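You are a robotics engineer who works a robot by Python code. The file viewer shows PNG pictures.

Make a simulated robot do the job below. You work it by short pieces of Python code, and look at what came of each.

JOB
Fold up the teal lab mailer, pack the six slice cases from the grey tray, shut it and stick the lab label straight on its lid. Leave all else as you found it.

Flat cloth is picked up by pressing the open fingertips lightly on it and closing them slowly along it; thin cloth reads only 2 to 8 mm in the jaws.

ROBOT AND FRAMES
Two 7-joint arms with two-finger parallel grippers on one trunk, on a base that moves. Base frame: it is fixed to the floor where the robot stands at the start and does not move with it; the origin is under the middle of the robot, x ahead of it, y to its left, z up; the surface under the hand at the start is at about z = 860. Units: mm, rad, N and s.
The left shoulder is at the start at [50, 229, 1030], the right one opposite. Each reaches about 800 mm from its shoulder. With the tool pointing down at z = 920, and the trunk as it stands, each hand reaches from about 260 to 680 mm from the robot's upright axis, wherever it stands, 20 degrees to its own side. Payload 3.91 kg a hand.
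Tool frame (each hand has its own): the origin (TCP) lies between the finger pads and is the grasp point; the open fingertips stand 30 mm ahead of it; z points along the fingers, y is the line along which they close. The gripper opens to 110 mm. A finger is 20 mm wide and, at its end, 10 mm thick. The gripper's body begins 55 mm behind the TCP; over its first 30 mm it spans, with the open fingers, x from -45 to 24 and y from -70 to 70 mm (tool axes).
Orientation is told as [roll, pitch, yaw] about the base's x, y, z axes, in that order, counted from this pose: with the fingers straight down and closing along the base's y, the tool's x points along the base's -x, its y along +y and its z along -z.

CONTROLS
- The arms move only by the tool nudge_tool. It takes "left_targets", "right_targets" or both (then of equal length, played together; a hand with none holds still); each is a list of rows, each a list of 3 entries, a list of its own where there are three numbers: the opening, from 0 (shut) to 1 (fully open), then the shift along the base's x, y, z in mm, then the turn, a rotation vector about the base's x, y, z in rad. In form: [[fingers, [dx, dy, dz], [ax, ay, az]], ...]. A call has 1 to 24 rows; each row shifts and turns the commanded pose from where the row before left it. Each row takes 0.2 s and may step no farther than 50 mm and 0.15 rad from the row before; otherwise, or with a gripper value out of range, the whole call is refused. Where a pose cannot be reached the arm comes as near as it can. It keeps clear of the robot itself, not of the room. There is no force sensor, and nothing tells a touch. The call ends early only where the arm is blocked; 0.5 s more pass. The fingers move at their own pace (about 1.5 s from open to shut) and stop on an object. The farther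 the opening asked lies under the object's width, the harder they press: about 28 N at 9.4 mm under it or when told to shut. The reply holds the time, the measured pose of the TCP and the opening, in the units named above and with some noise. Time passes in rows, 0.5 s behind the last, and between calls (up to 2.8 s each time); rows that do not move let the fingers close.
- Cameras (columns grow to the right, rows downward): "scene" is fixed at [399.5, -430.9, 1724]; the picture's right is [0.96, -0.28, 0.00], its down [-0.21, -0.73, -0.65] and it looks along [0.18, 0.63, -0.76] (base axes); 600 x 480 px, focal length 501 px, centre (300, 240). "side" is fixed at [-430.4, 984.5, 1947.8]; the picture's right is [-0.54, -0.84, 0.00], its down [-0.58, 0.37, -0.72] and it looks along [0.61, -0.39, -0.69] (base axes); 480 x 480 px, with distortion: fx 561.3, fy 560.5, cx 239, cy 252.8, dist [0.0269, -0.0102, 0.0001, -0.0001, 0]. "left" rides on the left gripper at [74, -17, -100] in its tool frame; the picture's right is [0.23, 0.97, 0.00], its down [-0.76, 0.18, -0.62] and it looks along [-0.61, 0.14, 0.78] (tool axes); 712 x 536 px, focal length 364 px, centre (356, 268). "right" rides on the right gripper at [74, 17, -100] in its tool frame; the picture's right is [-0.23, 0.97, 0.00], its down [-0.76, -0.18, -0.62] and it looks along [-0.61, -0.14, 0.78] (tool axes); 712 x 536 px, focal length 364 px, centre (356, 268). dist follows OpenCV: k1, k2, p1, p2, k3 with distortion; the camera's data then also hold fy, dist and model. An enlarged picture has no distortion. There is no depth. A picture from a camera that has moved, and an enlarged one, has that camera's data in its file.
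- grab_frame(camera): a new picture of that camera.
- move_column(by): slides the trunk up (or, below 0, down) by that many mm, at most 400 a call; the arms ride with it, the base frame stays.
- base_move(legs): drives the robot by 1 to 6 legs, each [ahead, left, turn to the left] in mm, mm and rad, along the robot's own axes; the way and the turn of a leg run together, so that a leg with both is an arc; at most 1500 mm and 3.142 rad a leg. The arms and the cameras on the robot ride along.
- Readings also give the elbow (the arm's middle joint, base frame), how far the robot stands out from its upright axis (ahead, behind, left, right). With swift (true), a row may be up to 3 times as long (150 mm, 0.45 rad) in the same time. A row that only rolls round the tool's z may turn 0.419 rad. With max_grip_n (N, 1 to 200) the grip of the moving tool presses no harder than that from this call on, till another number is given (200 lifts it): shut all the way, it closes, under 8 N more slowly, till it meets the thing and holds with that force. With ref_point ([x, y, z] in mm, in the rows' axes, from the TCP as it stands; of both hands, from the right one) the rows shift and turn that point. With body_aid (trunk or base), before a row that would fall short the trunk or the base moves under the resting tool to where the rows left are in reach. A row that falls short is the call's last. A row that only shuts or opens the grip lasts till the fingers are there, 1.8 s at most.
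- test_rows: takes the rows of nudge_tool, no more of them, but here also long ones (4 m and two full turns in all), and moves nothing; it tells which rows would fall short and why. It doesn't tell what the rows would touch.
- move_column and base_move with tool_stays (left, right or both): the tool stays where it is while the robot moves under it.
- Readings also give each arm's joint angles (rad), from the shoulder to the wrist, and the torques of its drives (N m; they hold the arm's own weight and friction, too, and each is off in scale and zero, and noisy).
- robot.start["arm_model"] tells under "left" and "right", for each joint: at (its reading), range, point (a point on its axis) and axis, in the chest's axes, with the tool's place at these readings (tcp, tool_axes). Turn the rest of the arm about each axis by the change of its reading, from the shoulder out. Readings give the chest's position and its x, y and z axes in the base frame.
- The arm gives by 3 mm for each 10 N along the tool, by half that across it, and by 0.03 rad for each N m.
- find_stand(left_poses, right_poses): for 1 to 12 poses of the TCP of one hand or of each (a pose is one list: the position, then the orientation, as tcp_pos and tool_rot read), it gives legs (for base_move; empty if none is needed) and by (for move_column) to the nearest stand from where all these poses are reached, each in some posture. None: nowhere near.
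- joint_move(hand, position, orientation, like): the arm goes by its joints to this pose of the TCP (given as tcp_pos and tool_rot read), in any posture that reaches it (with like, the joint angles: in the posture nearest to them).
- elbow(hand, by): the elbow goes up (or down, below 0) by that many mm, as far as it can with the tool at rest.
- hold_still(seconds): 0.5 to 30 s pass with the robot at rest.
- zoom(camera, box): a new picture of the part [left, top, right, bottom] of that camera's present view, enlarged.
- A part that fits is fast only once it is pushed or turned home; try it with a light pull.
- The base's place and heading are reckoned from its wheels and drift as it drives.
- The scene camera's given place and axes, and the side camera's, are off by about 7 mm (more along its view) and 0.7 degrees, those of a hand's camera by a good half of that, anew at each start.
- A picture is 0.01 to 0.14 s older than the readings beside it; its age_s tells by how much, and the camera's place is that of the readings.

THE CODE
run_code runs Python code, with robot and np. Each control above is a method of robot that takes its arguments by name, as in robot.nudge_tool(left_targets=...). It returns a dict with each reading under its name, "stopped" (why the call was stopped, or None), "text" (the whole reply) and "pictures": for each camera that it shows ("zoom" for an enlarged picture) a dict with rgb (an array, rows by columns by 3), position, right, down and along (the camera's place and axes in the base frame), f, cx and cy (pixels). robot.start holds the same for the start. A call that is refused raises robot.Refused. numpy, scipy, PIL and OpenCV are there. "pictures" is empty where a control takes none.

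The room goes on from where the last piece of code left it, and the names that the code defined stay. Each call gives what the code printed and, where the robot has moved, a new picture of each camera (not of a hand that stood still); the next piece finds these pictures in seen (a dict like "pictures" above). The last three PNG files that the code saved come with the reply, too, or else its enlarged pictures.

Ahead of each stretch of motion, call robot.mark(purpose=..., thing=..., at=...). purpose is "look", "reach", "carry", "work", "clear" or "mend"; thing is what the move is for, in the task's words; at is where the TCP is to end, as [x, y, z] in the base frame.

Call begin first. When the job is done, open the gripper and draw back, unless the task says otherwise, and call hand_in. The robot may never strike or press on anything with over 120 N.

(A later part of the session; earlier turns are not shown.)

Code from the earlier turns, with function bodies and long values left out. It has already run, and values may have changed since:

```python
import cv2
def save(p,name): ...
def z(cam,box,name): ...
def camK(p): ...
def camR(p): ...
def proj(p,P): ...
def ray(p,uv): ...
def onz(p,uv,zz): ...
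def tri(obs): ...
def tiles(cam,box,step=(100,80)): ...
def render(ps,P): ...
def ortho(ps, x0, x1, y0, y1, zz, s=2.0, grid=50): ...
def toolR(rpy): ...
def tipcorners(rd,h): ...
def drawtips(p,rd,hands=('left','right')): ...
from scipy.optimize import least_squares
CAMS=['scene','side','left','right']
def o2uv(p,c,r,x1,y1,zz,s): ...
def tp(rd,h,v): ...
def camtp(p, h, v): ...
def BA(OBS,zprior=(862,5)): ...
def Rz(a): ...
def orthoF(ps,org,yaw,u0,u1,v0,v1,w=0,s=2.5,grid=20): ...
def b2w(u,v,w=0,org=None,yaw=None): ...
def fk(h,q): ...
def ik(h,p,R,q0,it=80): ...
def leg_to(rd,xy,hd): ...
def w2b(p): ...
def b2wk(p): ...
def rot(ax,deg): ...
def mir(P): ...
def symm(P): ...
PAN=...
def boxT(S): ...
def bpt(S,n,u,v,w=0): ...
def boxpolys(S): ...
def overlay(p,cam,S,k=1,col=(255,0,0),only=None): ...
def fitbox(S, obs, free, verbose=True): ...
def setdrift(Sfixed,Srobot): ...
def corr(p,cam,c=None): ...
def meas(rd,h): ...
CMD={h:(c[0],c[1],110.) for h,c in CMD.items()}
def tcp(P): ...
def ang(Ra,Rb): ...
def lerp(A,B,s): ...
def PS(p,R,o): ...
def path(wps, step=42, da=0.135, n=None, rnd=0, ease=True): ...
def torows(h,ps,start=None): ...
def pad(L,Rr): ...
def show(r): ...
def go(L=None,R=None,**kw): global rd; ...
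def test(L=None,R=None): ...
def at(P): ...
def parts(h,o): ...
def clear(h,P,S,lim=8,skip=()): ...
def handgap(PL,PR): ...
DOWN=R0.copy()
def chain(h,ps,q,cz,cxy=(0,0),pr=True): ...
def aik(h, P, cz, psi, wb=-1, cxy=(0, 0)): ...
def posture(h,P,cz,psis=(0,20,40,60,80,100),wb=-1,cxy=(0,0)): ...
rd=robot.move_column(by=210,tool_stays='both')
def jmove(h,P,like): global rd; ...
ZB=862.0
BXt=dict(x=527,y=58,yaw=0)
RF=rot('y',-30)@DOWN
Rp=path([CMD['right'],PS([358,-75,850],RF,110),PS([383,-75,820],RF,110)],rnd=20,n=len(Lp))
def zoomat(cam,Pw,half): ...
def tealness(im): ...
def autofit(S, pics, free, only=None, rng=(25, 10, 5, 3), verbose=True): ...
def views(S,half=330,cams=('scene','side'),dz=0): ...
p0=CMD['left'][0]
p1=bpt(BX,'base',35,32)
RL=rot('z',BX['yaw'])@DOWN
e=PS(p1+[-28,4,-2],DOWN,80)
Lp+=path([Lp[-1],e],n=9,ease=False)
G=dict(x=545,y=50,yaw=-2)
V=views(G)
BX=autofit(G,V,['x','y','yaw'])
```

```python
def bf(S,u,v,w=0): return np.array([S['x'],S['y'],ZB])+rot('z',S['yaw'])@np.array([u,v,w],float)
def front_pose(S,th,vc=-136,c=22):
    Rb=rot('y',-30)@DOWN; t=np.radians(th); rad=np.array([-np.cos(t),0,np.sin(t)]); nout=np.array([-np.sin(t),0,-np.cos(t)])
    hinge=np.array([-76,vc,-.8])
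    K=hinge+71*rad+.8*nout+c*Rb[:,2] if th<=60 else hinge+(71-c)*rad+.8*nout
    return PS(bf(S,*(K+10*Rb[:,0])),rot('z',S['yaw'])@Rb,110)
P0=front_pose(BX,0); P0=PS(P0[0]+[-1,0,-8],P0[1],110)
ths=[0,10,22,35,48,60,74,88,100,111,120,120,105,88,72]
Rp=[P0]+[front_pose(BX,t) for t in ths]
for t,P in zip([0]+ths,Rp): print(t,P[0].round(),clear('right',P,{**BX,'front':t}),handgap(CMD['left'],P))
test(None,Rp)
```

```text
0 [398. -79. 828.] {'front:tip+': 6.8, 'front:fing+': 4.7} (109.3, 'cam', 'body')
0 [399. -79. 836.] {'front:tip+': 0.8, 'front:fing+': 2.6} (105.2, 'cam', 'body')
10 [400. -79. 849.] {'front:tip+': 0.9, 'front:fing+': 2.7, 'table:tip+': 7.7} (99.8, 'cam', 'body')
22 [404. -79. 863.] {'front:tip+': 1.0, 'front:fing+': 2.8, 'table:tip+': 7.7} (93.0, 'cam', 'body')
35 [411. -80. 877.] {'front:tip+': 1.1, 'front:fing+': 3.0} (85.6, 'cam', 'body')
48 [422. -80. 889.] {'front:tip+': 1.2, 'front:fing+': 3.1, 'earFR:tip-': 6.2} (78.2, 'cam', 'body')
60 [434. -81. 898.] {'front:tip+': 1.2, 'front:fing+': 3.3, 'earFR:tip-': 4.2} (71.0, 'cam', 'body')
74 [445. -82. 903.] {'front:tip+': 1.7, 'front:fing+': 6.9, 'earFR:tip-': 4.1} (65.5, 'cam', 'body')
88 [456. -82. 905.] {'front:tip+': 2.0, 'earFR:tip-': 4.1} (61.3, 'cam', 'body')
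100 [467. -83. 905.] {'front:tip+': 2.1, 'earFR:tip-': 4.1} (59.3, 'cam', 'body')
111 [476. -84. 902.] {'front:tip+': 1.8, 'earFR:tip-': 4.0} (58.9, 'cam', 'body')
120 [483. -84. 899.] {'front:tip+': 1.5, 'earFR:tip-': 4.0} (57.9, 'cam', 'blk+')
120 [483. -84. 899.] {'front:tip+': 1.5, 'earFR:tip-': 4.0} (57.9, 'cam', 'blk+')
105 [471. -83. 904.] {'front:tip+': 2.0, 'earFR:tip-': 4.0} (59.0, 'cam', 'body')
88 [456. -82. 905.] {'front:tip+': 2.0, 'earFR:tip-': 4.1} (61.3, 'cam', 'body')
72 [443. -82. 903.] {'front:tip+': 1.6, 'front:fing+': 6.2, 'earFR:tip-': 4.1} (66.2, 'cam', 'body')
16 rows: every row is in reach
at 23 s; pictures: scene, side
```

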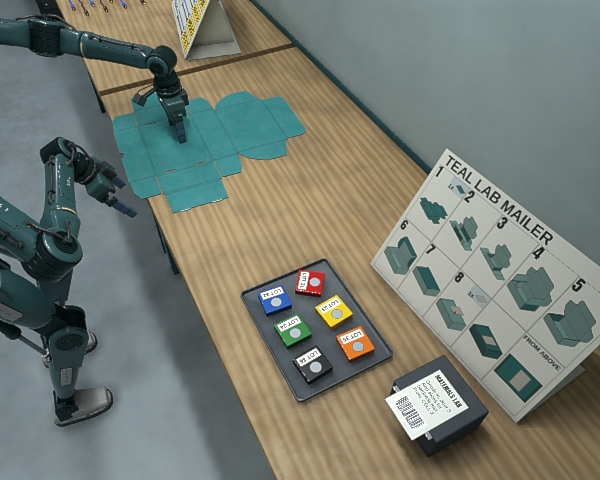

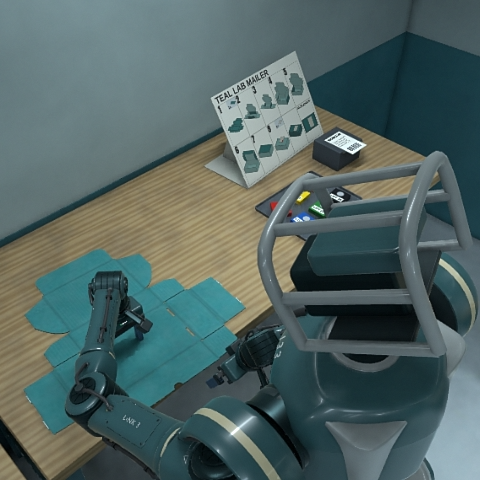

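```python
robot.mark(purpose='work',thing='front wall of the teal lab mailer: fold it up',at=at(Rp[-1]))
go(None,Rp)
def fresh():
    global seen
    seen={c:robot.grab_frame(camera=c)['pictures'][c] for c in CAMS}
fresh()
V=views(BX); BX=autofit(BX,V,['x','y','yaw'],only=['inL','inR','flapL','flapR','tuck','earBL','earBR'])
BX['front']=85
save(np.hstack([overlay(p,c,BX,1.5) for p,c in V]),'a1.png'); save(np.hstack([overlay(seen[h],h,BX,1.2) for h in('left','right')]),'a2.png')
```

```text
left tip [570.   83.3 863.2] err [-0.2  1.8  3.2] rot err [ 0.1 -0.  -0.1] open 80.1 elbow [ 333.  265. 1120.] q [1.14, 0.18, -1.27, 0.94, 1.1, -1.49, 0.71]
right tip [442.1 -82.7 902.5] err [-0.8 -1.  -0. ] rot err [-0.1 -0.1  0. ] open 110.3 elbow [ 248. -363. 1040.] q [0.75, 0.49, -1.21, 2.04, 0.38, -1.68, 1.31]
t 26.8 chest [   1.9   -1.3 1239.5] stopped None
{'x': 550.86, 'y': 55.26, 'yaw': 0.39} n 32 med 0.98
at 27 s; pictures: scene, right, side, a1.png, a2.png
```

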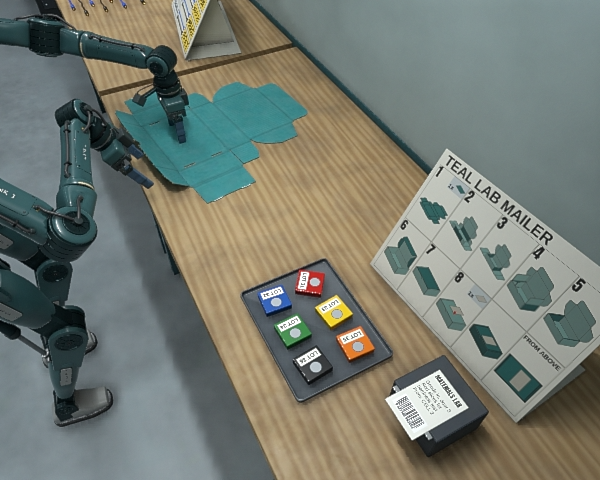

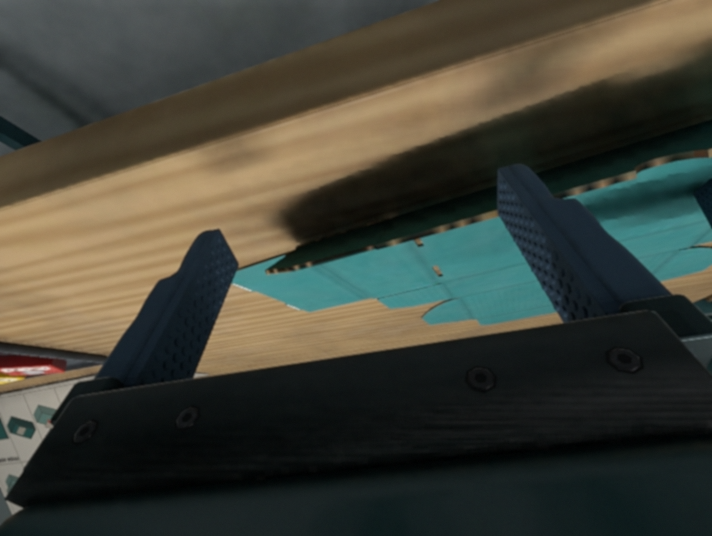

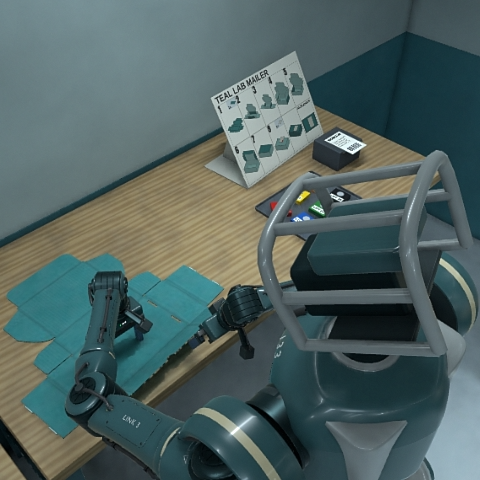

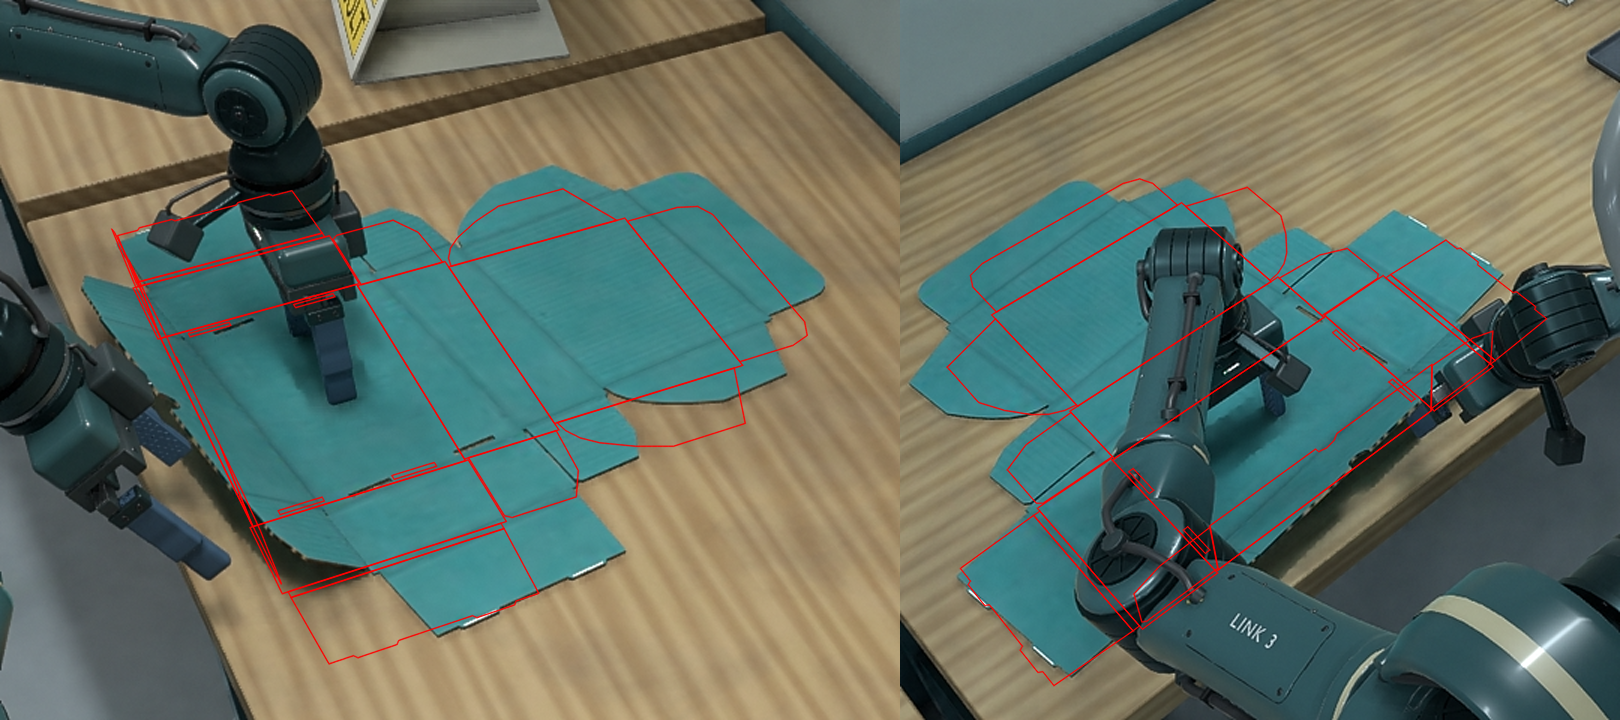

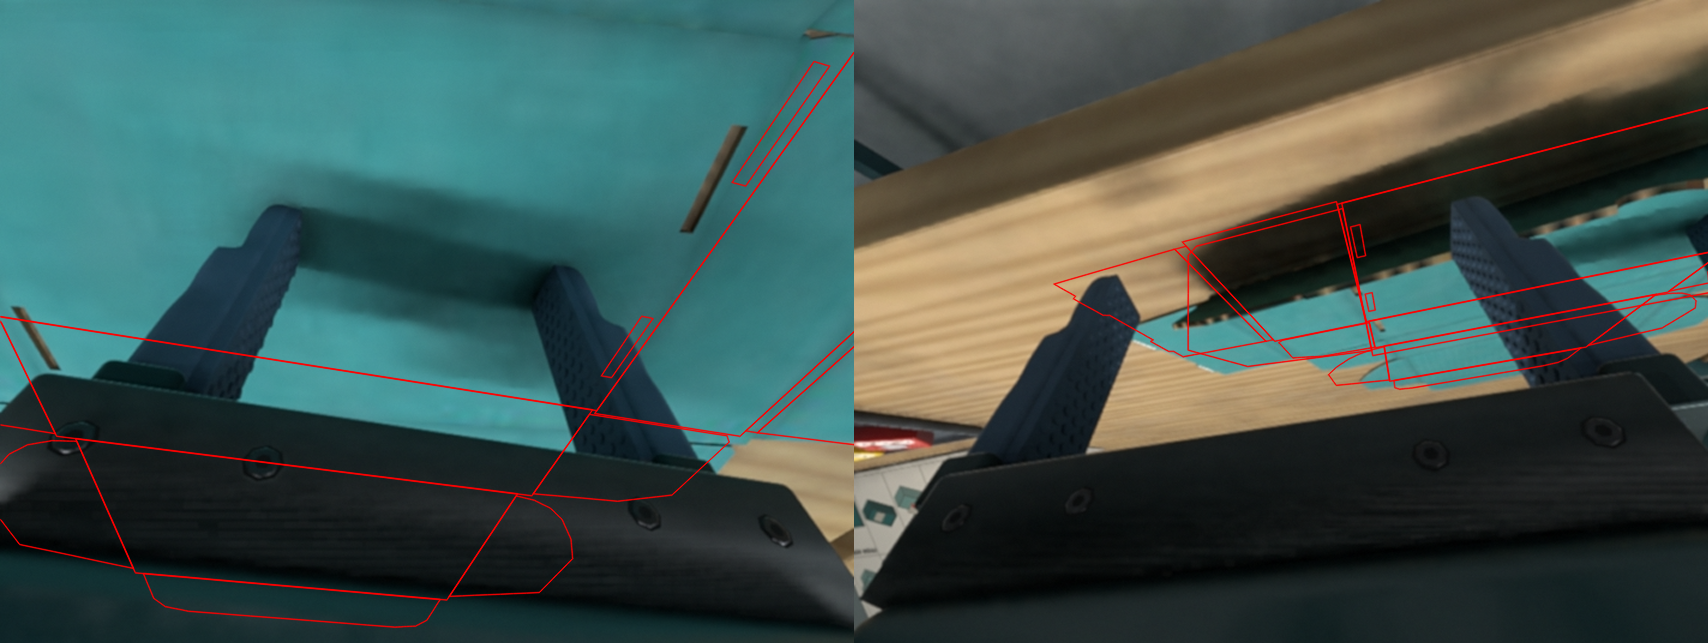

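```python
FL=['inL','inR','flapL','flapR','tuck','earBL','earBR']
G=dict(x=575,y=58,yaw=8,front=40)
BX=autofit(G,V,['x','y','yaw'],only=FL)
pr=zoomat('right',bpt(BX,'front',-147,-100),110)
BX=fitbox(BX,[(V[0][0],'scene',np.array((83,277))/1.5,'earFL',(-130,187)),(seen['right'],'right',(266,271),'earFR',(-130,-187))],['front'])
save(np.hstack([overlay(p,c,BX,1.5) for p,c in V]),'a1.png'); save(np.hstack([overlay(seen['left'],'left',BX,1.2),overlay(pr,'right',BX,1.2)]),'a2.png')
K=front_pose(dict(x=551.32,y=48.22,yaw=-3.36),120); K=K[0]-10*K[1][:,0]+60*K[1][:,1]
kb=(K-bf(BX,-76,0))@rot('z',BX['yaw']); print(kb,'greatest angle',np.degrees(np.arctan2(kb[2],-kb[0])))
print(rd['left_joint torques'])
```

```text
{'x': 583.36, 'y': 54.79, 'yaw': 8.26} n 262 med 0.51
{'front': 36.4} res mm [1.1, 0.9, 1.5, -0.2]
[-23.08254559 -65.82851752  42.03524479] greatest angle 61.22777187845031
[16.46, -1.49, 1.76, 1.82, 0.43, -0.12, 0.02]
at 27 s; pictures: a1.png, a2.png
```

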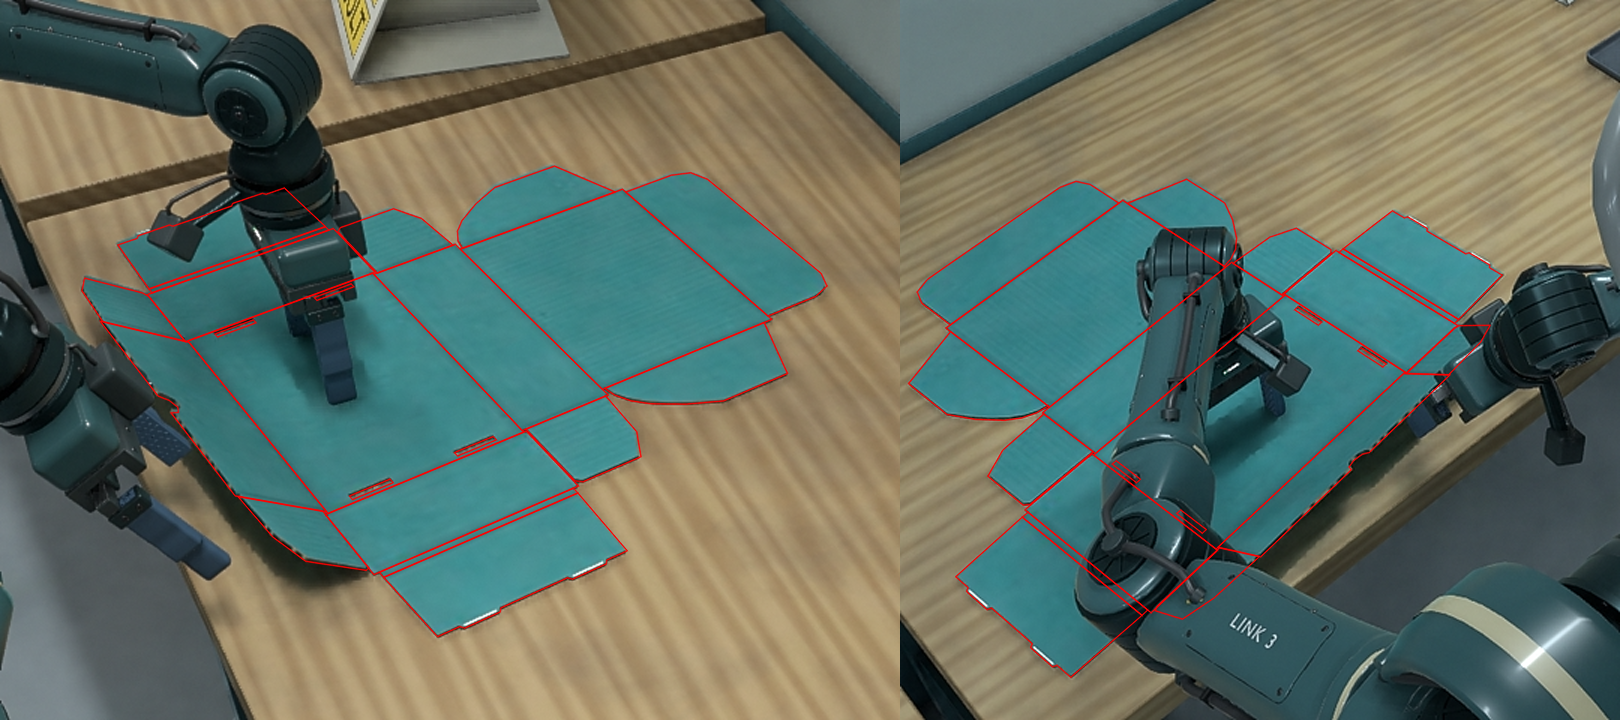

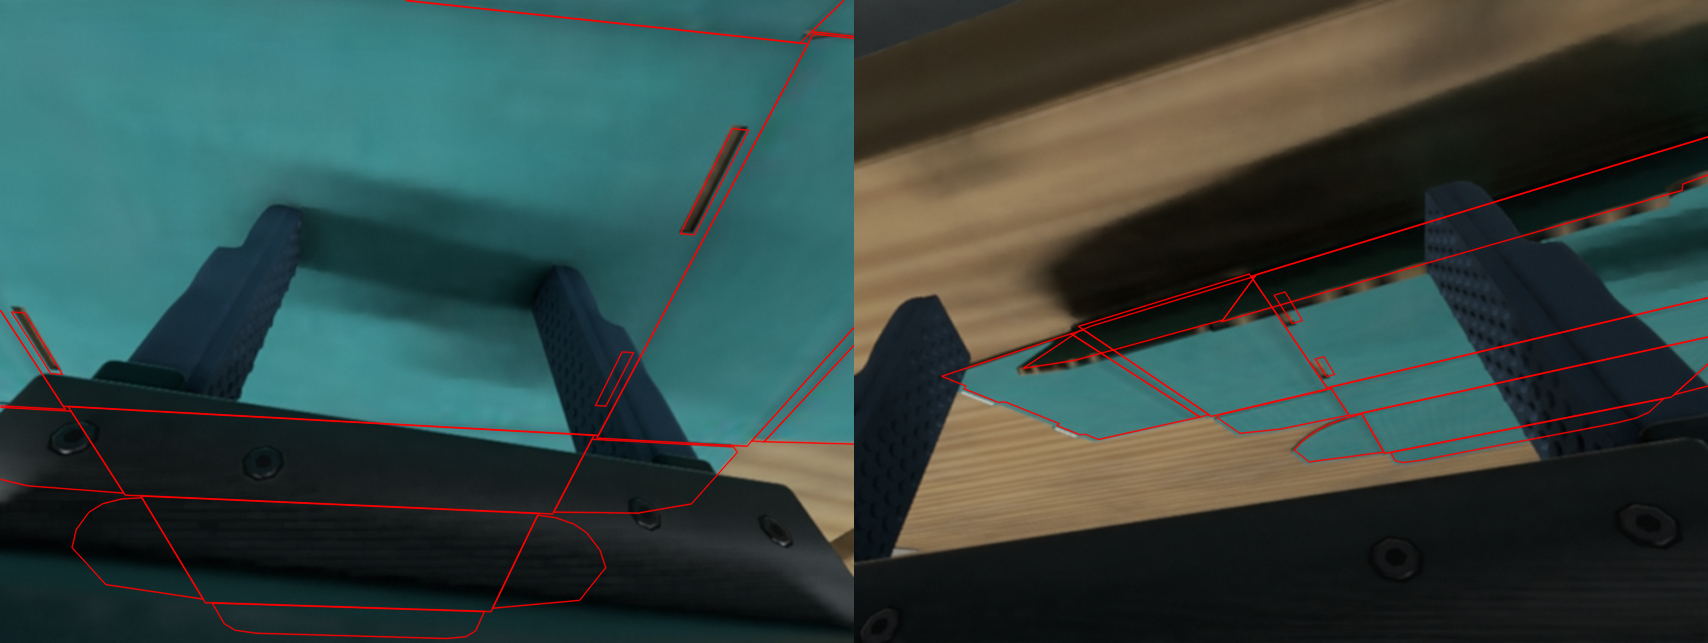

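```python
def radial(th): t=np.radians(th); return np.array([-np.cos(t),0,np.sin(t)])
def pinchF(S,th,o,r=42,v=-30,dz=0):
    zt=-radial(th); xt=np.array([0,1.,0]); Rb=np.c_[xt,np.cross(zt,xt),zt]
    return PS(bf(S,*(np.array([-76,v,-.8+dz])+r*radial(th))),rot('z',S['yaw'])@Rb,o)
def offs(P,d,o=None): return PS(P[0]+P[1]@np.array(d,float),P[1],P[2] if o is None else o)
def up(P,dz,o=None): return PS(P[0]+[0,0,dz],P[1],P[2] if o is None else o)
Pg=pinchF(BX,40,22); Pg=PS(bpt(BX,'front',-76-42,-30,-.8),Pg[1],22)
c=CMD['left']; mid=lerp(c,offs(Pg,[0,0,-50]),.3); mid=PS([545,65,945],mid[1],50)
Lp=path([c,up(c,25),mid,up(offs(Pg,[0,0,-62]),8),offs(Pg,[0,0,-40])],rnd=25)
Rwait=PS([345,-320,935],rot('y',-40)@DOWN,110)
Rp=path([CMD['right'],PS([410,-130,925],CMD['right'][1],110),Rwait],rnd=25,n=8)
Lp,Rp=pad(Lp,Rp)
for a,b in zip(Lp,Rp): print(a[0].round(),clear('left',a,BX),clear('right',b,BX),handgap(a,b))
print(clear('left',Pg,BX))
S1=dict(x=525,y=50,yaw=-5); S2=dict(x=495,y=-65,yaw=-90)
for P in (Pg,pinchF(S1,120,0),pinchF(S2,90,0)): posture('left',P,1239,(40,60,80))
test(Lp,Rp); test(Lp+path([Lp[-1],Pg,pinchF(S1,120,0),pinchF(S2,90,0)]))
```

```text
[569.  81. 881.] {} {} (82.6, 'cam', 'body')
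[562.  76. 903.] {} {} (110.0, 'cam', 'body')
[556.  72. 920.] {} {} (137.9, 'body', 'body')
[548.  67. 933.] {} {} (156.4, 'body', 'body')
[538.  61. 941.] {} {} (178.3, 'body', 'body')
[526.  54. 943.] {} {} (201.3, 'body', 'body')
[513.  47. 942.] {} {} (215.6, 'wrist', 'body')
[499.  40. 941.] {} {} (204.5, 'wrist', 'body')
[486.  32. 939.] {} {} (182.3, 'wrist', 'body')
[473.  25. 938.] {} {} (169.0, 'wrist', 'body')
[460.  18. 937.] {} {} (166.2, 'wrist', 'body')
[447.  11. 935.] {} {} (171.3, 'wrist', 'body')
[438.   4. 928.] {} {} (177.8, 'wrist', 'body')
[448.   5. 912.] {} {} (177.8, 'wrist', 'body')
{}
left [479.   9. 886.] [ 0.76  0.11 -0.64]
    40 [ 0.42  0.12 -1.06  1.78 -0.39 -1.55 -0.4 ] margin 0.45 j6 [184. 249. 959.]
    60 [ 0.67  0.22 -1.33  1.78 -0.17 -1.63 -0.13] margin 0.38 j6 [ 244.  277. 1001.]
    80 [ 0.94  0.24 -1.62  1.78  0.06 -1.64  0.14] margin 0.36 j6 [ 296.  284. 1058.]
left [468.  25. 898.] [-0.5   0.04 -0.87]
    40 [ 1.03 -0.15 -0.76  0.68  0.84 -2.06 -1.01] margin -0.05 j6 [ 319.  170. 1096.]
    60 [ 1.13 -0.08 -1.08  0.68  1.19 -1.96 -0.94] margin 0.05 j6 [ 332.  187. 1115.]
    80 [ 1.23 -0.04 -1.4   0.68  1.53 -1.84 -0.92] margin 0.16 j6 [ 343.  196. 1140.]
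left [465.  11. 903.] [ 0. -0. -1.]
    40 [ 0.77  0.03 -0.81  1.45  0.59 -1.96 -2.26] margin 0.05 j6 [ 276.  224. 1026.]
    60 [ 0.96  0.16 -1.09  1.45  0.91 -1.8  -2.08] margin 0.21 j6 [ 308.  261. 1068.]
    80 [ 1.18  0.23 -1.4   1.45  1.18 -1.59 -1.96] margin 0.41 j6 [ 334.  282. 1124.]
14 rows: right hand would fall short: row 6, 7 (row 6: joint 4 at its end (1 is at the shoulder); short by 10.0 mm and 0.017 rad; the last pose is in reach with the trunk moved by -300.0 mm; with body_aid the robot looks for a place from which the rows are in reach)
38 rows: left hand would fall short: row 7, 8, 9, 10, 11 (row 7: the arm would meet the other arm; short by 30.0 mm and 0.244 rad; another posture of the arm reaches the last pose; with body_aid the robot looks for a place from which the rows are in reach)
at 27 s; pictures: scene, side
```

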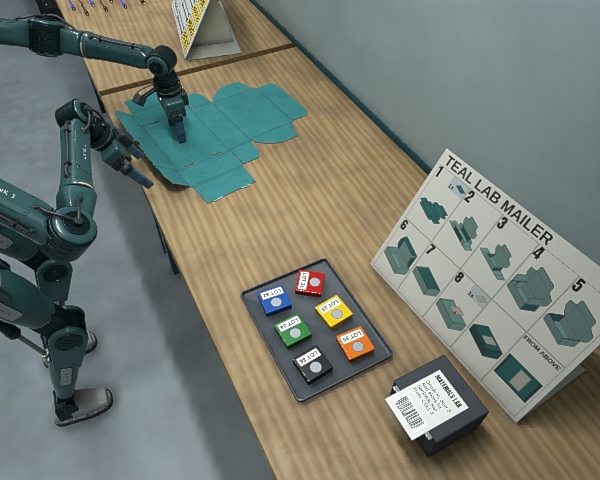

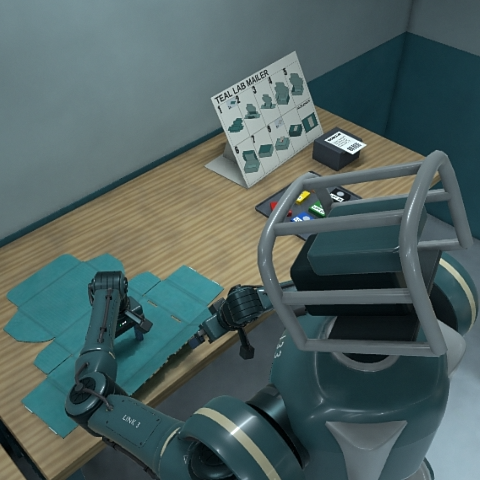

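```python
Rwait=PS([385,-370,905],rot('y',-35)@DOWN,110)
Rp=path([CMD['right'],PS([405,-130,908],CMD['right'][1],110),Rwait],rnd=25,n=9)
r=test(Lp,Rp)
if 'every row' in r['text']:
    robot.mark(purpose='reach',thing='front wall of the teal lab mailer',at=at(Lp[-1]))
    go(Lp,Rp); fresh(); print(rd['left_joint torques'])
    V=views(BX); BX=autofit(BX,V,['x','y','yaw'],only=FL); BX=autofit(BX,V,['front'],only=['front','earFL','earFR'],rng=(6,4))
    save(np.hstack([overlay(p,c,BX,1.5) for p,c in V]),'a1.png'); save(overlay(seen['left'],'left',BX,1.5),'a2.png')
```

```text
14 rows: every row is in reach
left tip [450.7   5.7 915. ] err [2.5 0.8 3. ] rot err [ 0.2 -0.3  0. ] open 21.7 elbow [ 347.  262. 1150.] q [1.3, 0.16, -1.96, 1.91, 0.39, -1.7, 0.51]
right tip [ 385.4 -368.5  905.1] err [0.4 1.5 0.1] rot err [ 0.  -0.1 -0.1] open 110.3 elbow [  64. -541. 1235.] q [0.44, 1.6, -1.08, 2.27, 0.48, -0.73, 1.22]
t 30.0 chest [   2.4   -1.3 1239.1] stopped None
[15.05, -1.93, 3.38, 1.57, -0.78, -0.63, 0.13]
{'x': 583.17, 'y': 54.84, 'yaw': 8.28} n 285 med 0.54
{'front': 37.22} n 51 med 0.93
at 30 s; pictures: scene, right, left, side, a1.png, a2.png
```

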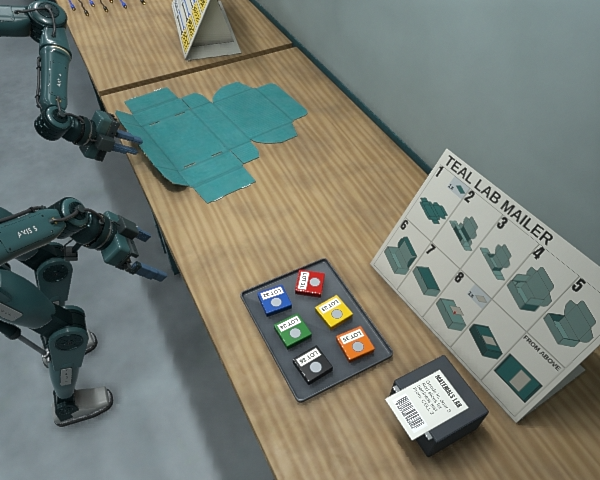

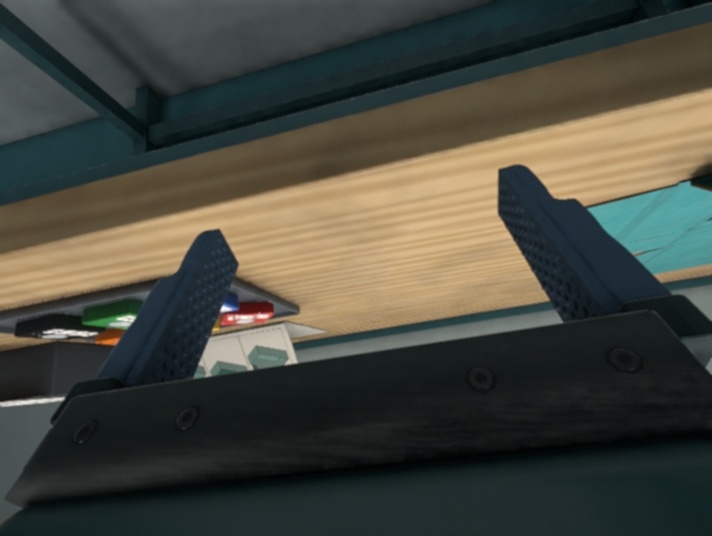

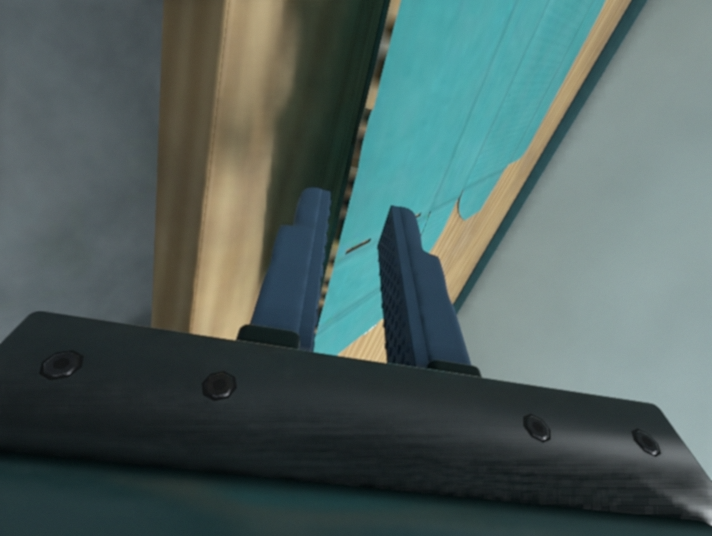

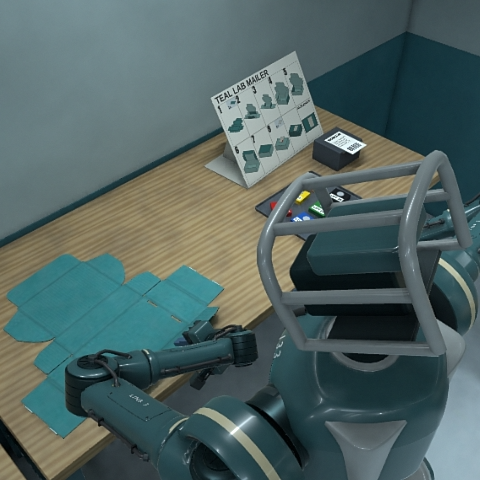

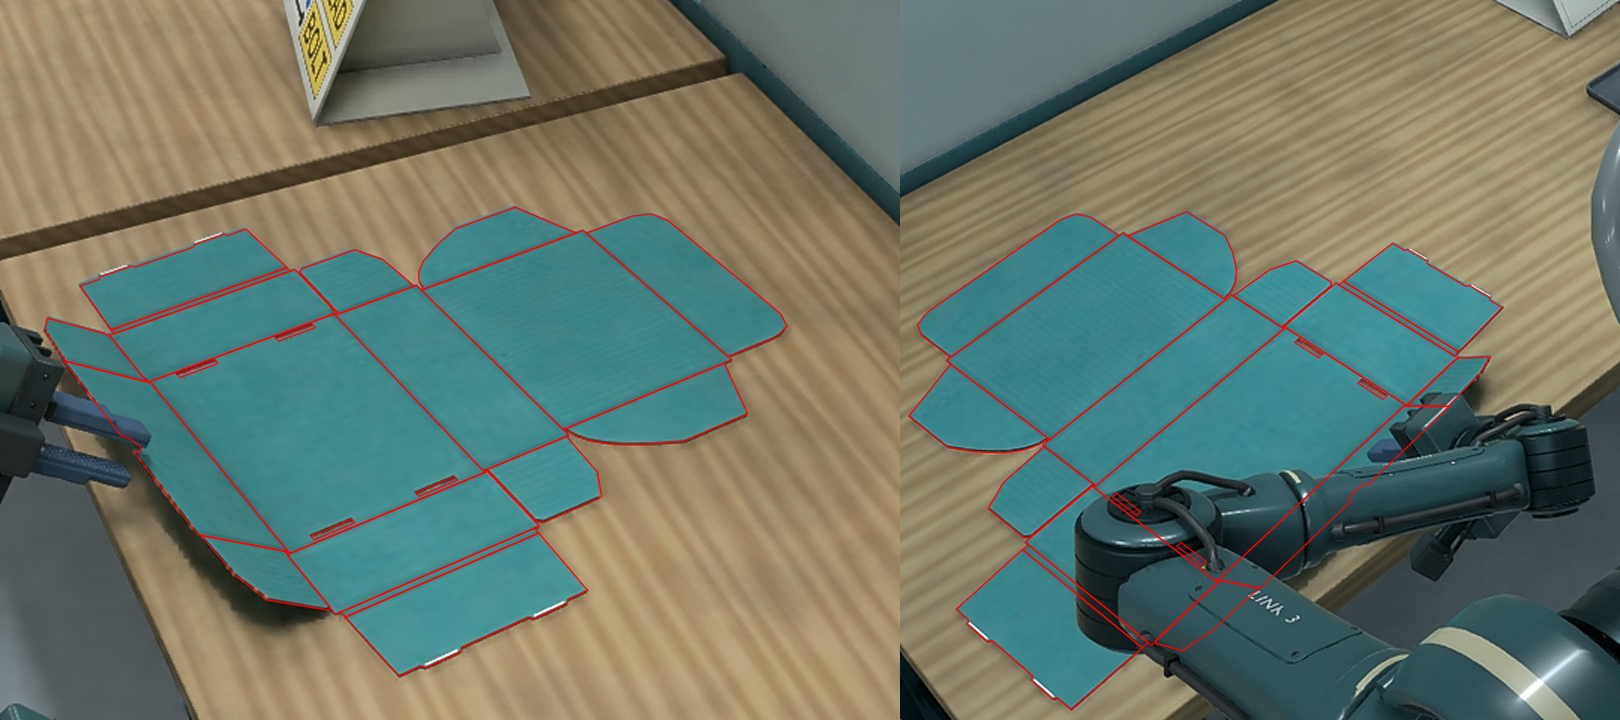

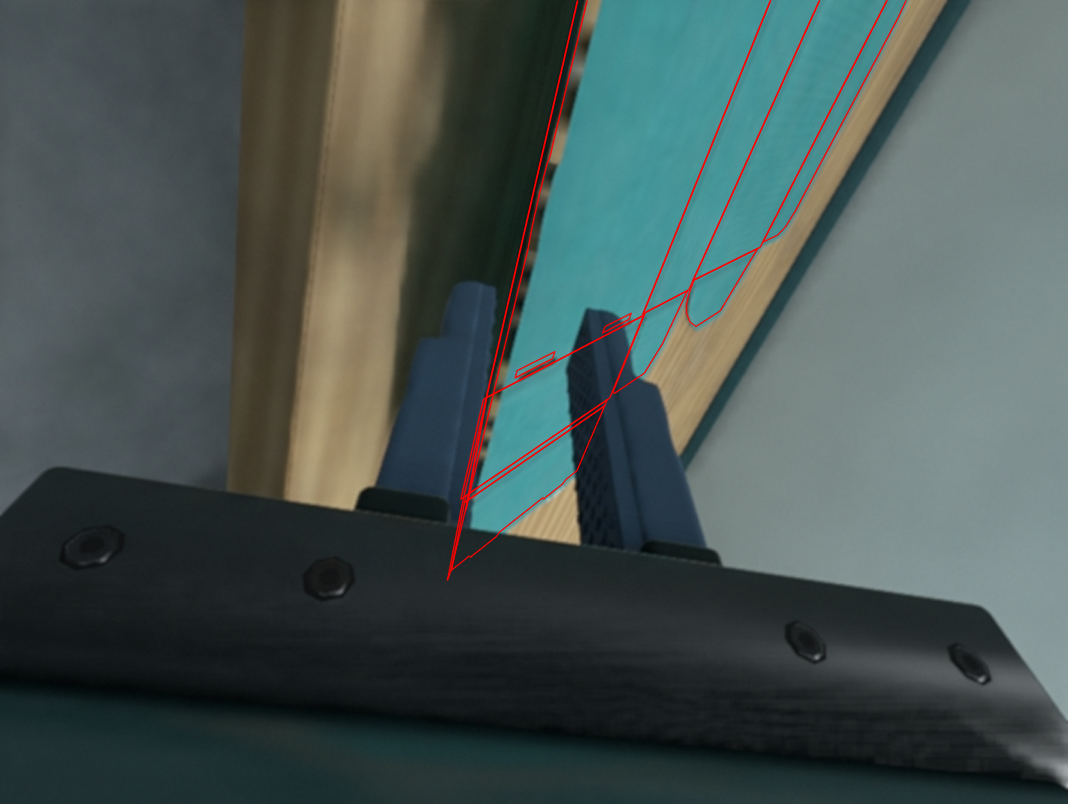

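```python
def sync(*hs):
    for h in hs: m=meas(rd,h); CMD[h]=(m[0],m[1],CMD[h][2])
sync('left','right')
ZB=863.0; ZT=860.7
BX['front']=38
Pg=pinchF(BX,39,22,r=42)
Lp=path([CMD['left'],Pg],step=22,ease=False)+[offs(Pg,[0,0,0],0)]
print([clear('left',P,BX) for P in Lp[:-1]])
robot.mark(purpose='reach',thing='front wall of the teal lab mailer',at=at(Pg))
go(Lp,max_grip_n=25)
S1=dict(x=522,y=50,yaw=-8); S2=dict(x=497,y=-62,yaw=-90)
def lerpS(A,B,s): return {k:A[k]+(B[k]-A[k])*s for k in('x','y','yaw')}
W=[CMD['left']]+[pinchF(lerpS(BX,S1,min(1,s*1.15)),39+81*s,0,dz=.7) for s in np.linspace(0,1,13)[1:]]
Lf=path(W)
W2=[Lf[-1]]+[pinchF(lerpS(S1,S2,s),max(90,120-30*s/.35),0,dz=1) for s in np.linspace(0,1,13)[1:]]
Ls_=path(W2)
test(Lf+Ls_); print(len(Lf),len(Ls_),min(handgap(P,CMD['right']) for P in Ls_))
```

```text
[{}, {}]
left tip [479.8  10.5 886.2] err [-0.2  1.  -2.4] rot err [-0.2  0.3  0.1] open 2.7 elbow [ 343.  261. 1145.] q [1.29, 0.16, -2.0, 1.78, 0.35, -1.57, 0.5]
right tip [ 385.2 -368.7  905. ] err [-0.2 -0.2 -0.1] rot err [-0.  -0.  -0.1] open 110.3 elbow [  64. -541. 1235.] q [0.44, 1.6, -1.08, 2.27, 0.48, -0.73, 1.22]
t 31.7 chest [   2.3   -1.4 1239.1] stopped None
26 rows: every row is in reach
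12 14 (247.3, 'body', 'body')
at 32 s; pictures: scene, left, side
```

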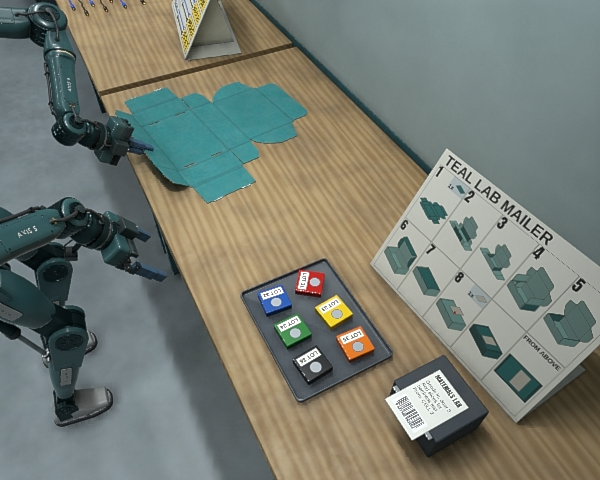

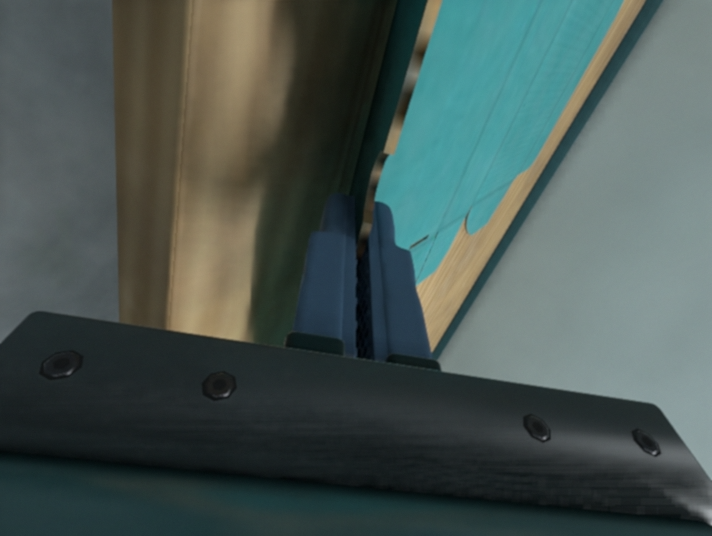

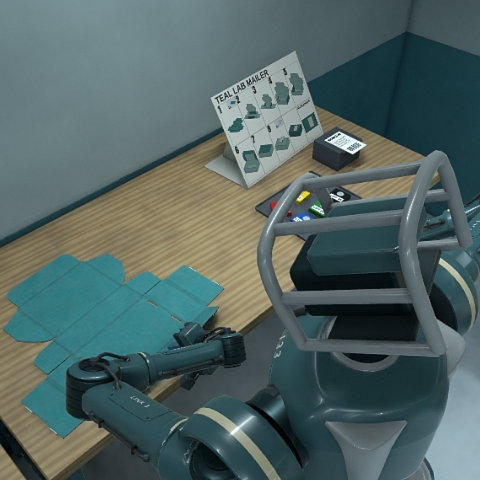

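```python
r=robot.grab_frame(camera='left'); print(r['text'][:600])
sync('left')
W=[CMD['left']]+[pinchF(lerpS(BX,S1,min(1,s*1.15)),39+81*s,0,r=40.5,dz=.7) for s in np.linspace(0,1,13)[1:]]
Lf=path(W,da=.125)
robot.mark(purpose='work',thing='front wall of the teal lab mailer: fold it past upright',at=at(Lf[-1]))
go(Lf); fresh(); print(rd['left_joint torques'])
G={**S1,'front':120}; V=views(G); G=autofit(G,V,['x','y','yaw'],only=FL)
save(np.hstack([overlay(p,c,G,1.5) for p,c in V]),'a1.png'); save(overlay(seen['left'],'left',G,1.5),'a2.png')
```

```text
taken
left tip [461.9  26.3 898.4] err [-0.7 -1.8  0.4] rot err [-0.3 -0.1  0.4] open 2.6 elbow [ 352.  204. 1160.] q [1.31, -0.01, -1.62, 0.75, 1.74, -1.77, -0.92]
right tip [ 385.1 -368.4  905.1] err [-0.3  0.1  0. ] rot err [0. 0. 0.] open 110.3 elbow [  64. -541. 1235.] q [0.44, 1.6, -1.08, 2.27, 0.48, -0.73, 1.22]
t 34.9 chest [ 1.500e+00 -3.000e-01  1.239e+03] stopped None
[19.13, -2.48, 2.7, 0.7, 0.54, -0.61, 0.02]
{'x': 522.47, 'y': 49.06, 'yaw': -7.56} n 247 med 0.4
at 35 s; pictures: scene, left, side, a1.png, a2.png
```

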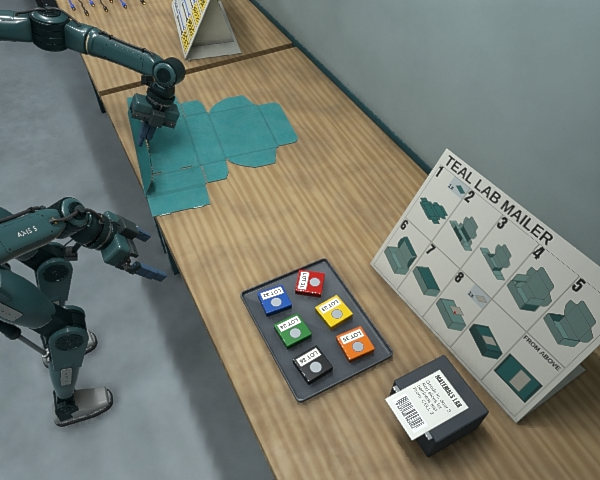

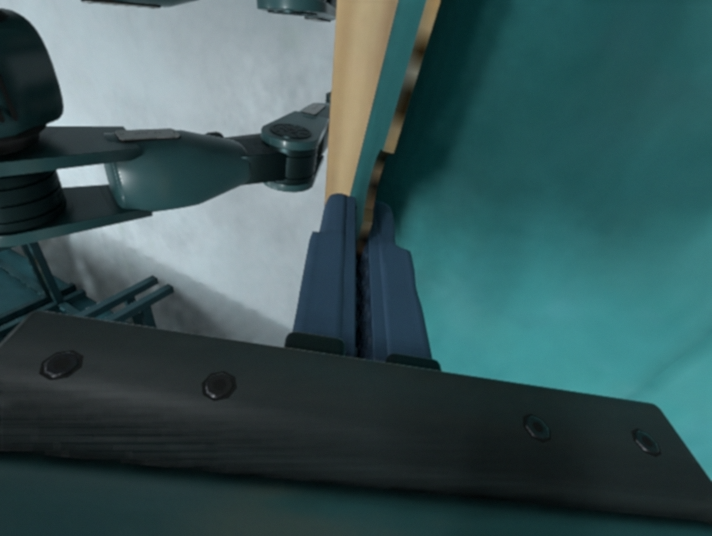

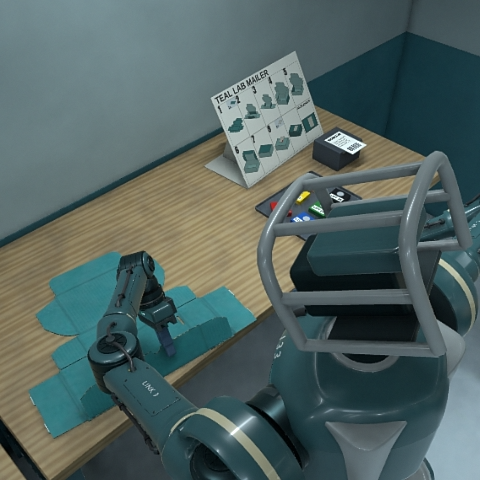

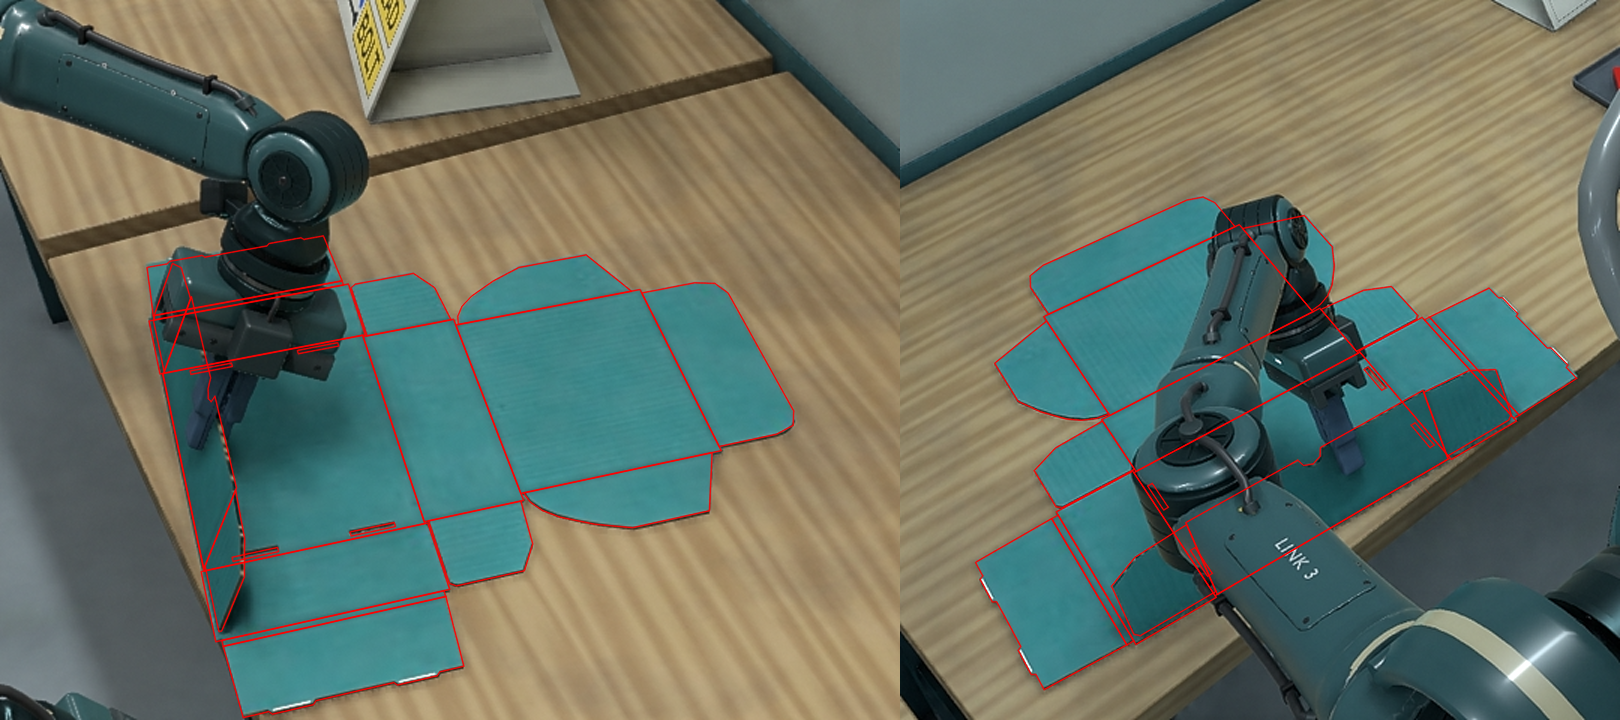

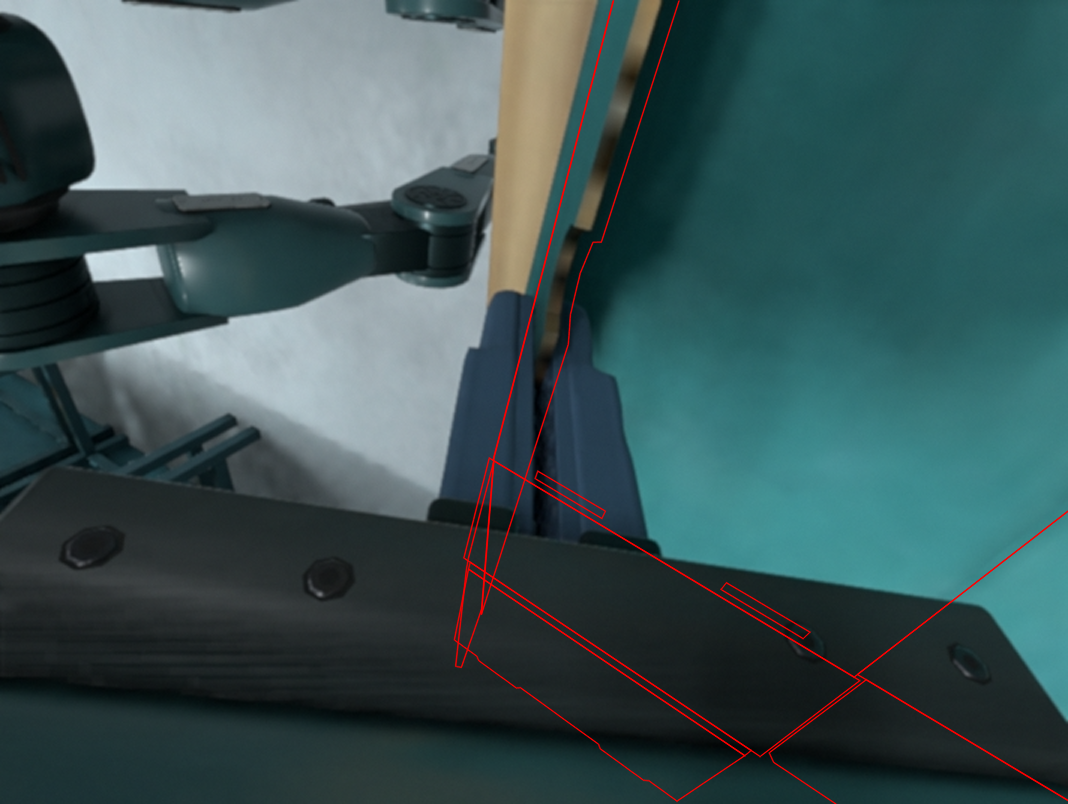

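```python
W2=[CMD['left']]+[pinchF(lerpS(S1,S2,s),max(92,120-28*s/.35),0,r=40.5,dz=1) for s in np.linspace(0,1,13)[1:]]
Ls_=path(W2,da=.125)
robot.mark(purpose='carry',thing='teal lab mailer: turn its back wall out over the table edge',at=at(Ls_[-1]))
go(Ls_); fresh(); print(rd['left_joint torques'])
G={**S2,'front':92}; V=views(G); BX=autofit(G,V,['x','y','yaw'],only=FL)
save(np.hstack([overlay(p,c,BX,1.5) for p,c in V]),'a1.png'); save(np.hstack([overlay(seen[h],h,BX,1.2) for h in('left','right')]),'a2.png')
```

```text
left tip [465.5  10.7 903.8] err [-1.5 -1.9  0.1] rot err [-0.2  0.3  0.1] open 2.6 elbow [ 352.  276. 1193.] q [1.42, 0.22, -1.74, 1.44, 1.44, -1.38, -1.89]
right tip [ 385.2 -368.6  905.1] err [-0.2 -0.1  0. ] rot err [-0.  -0.  -0.1] open 110.3 elbow [  64. -541. 1235.] q [0.44, 1.6, -1.08, 2.27, 0.48, -0.73, 1.22]
t 38.1 chest [ 1.8000e+00 -4.0000e-01  1.2394e+03] stopped None
[18.37, -1.41, 3.77, 0.54, 0.02, -0.24, 0.04]
{'x': 495.59, 'y': -62.91, 'yaw': -89.52} n 136 med 0.44
at 38 s; pictures: scene, left, side, a1.png, a2.png
```

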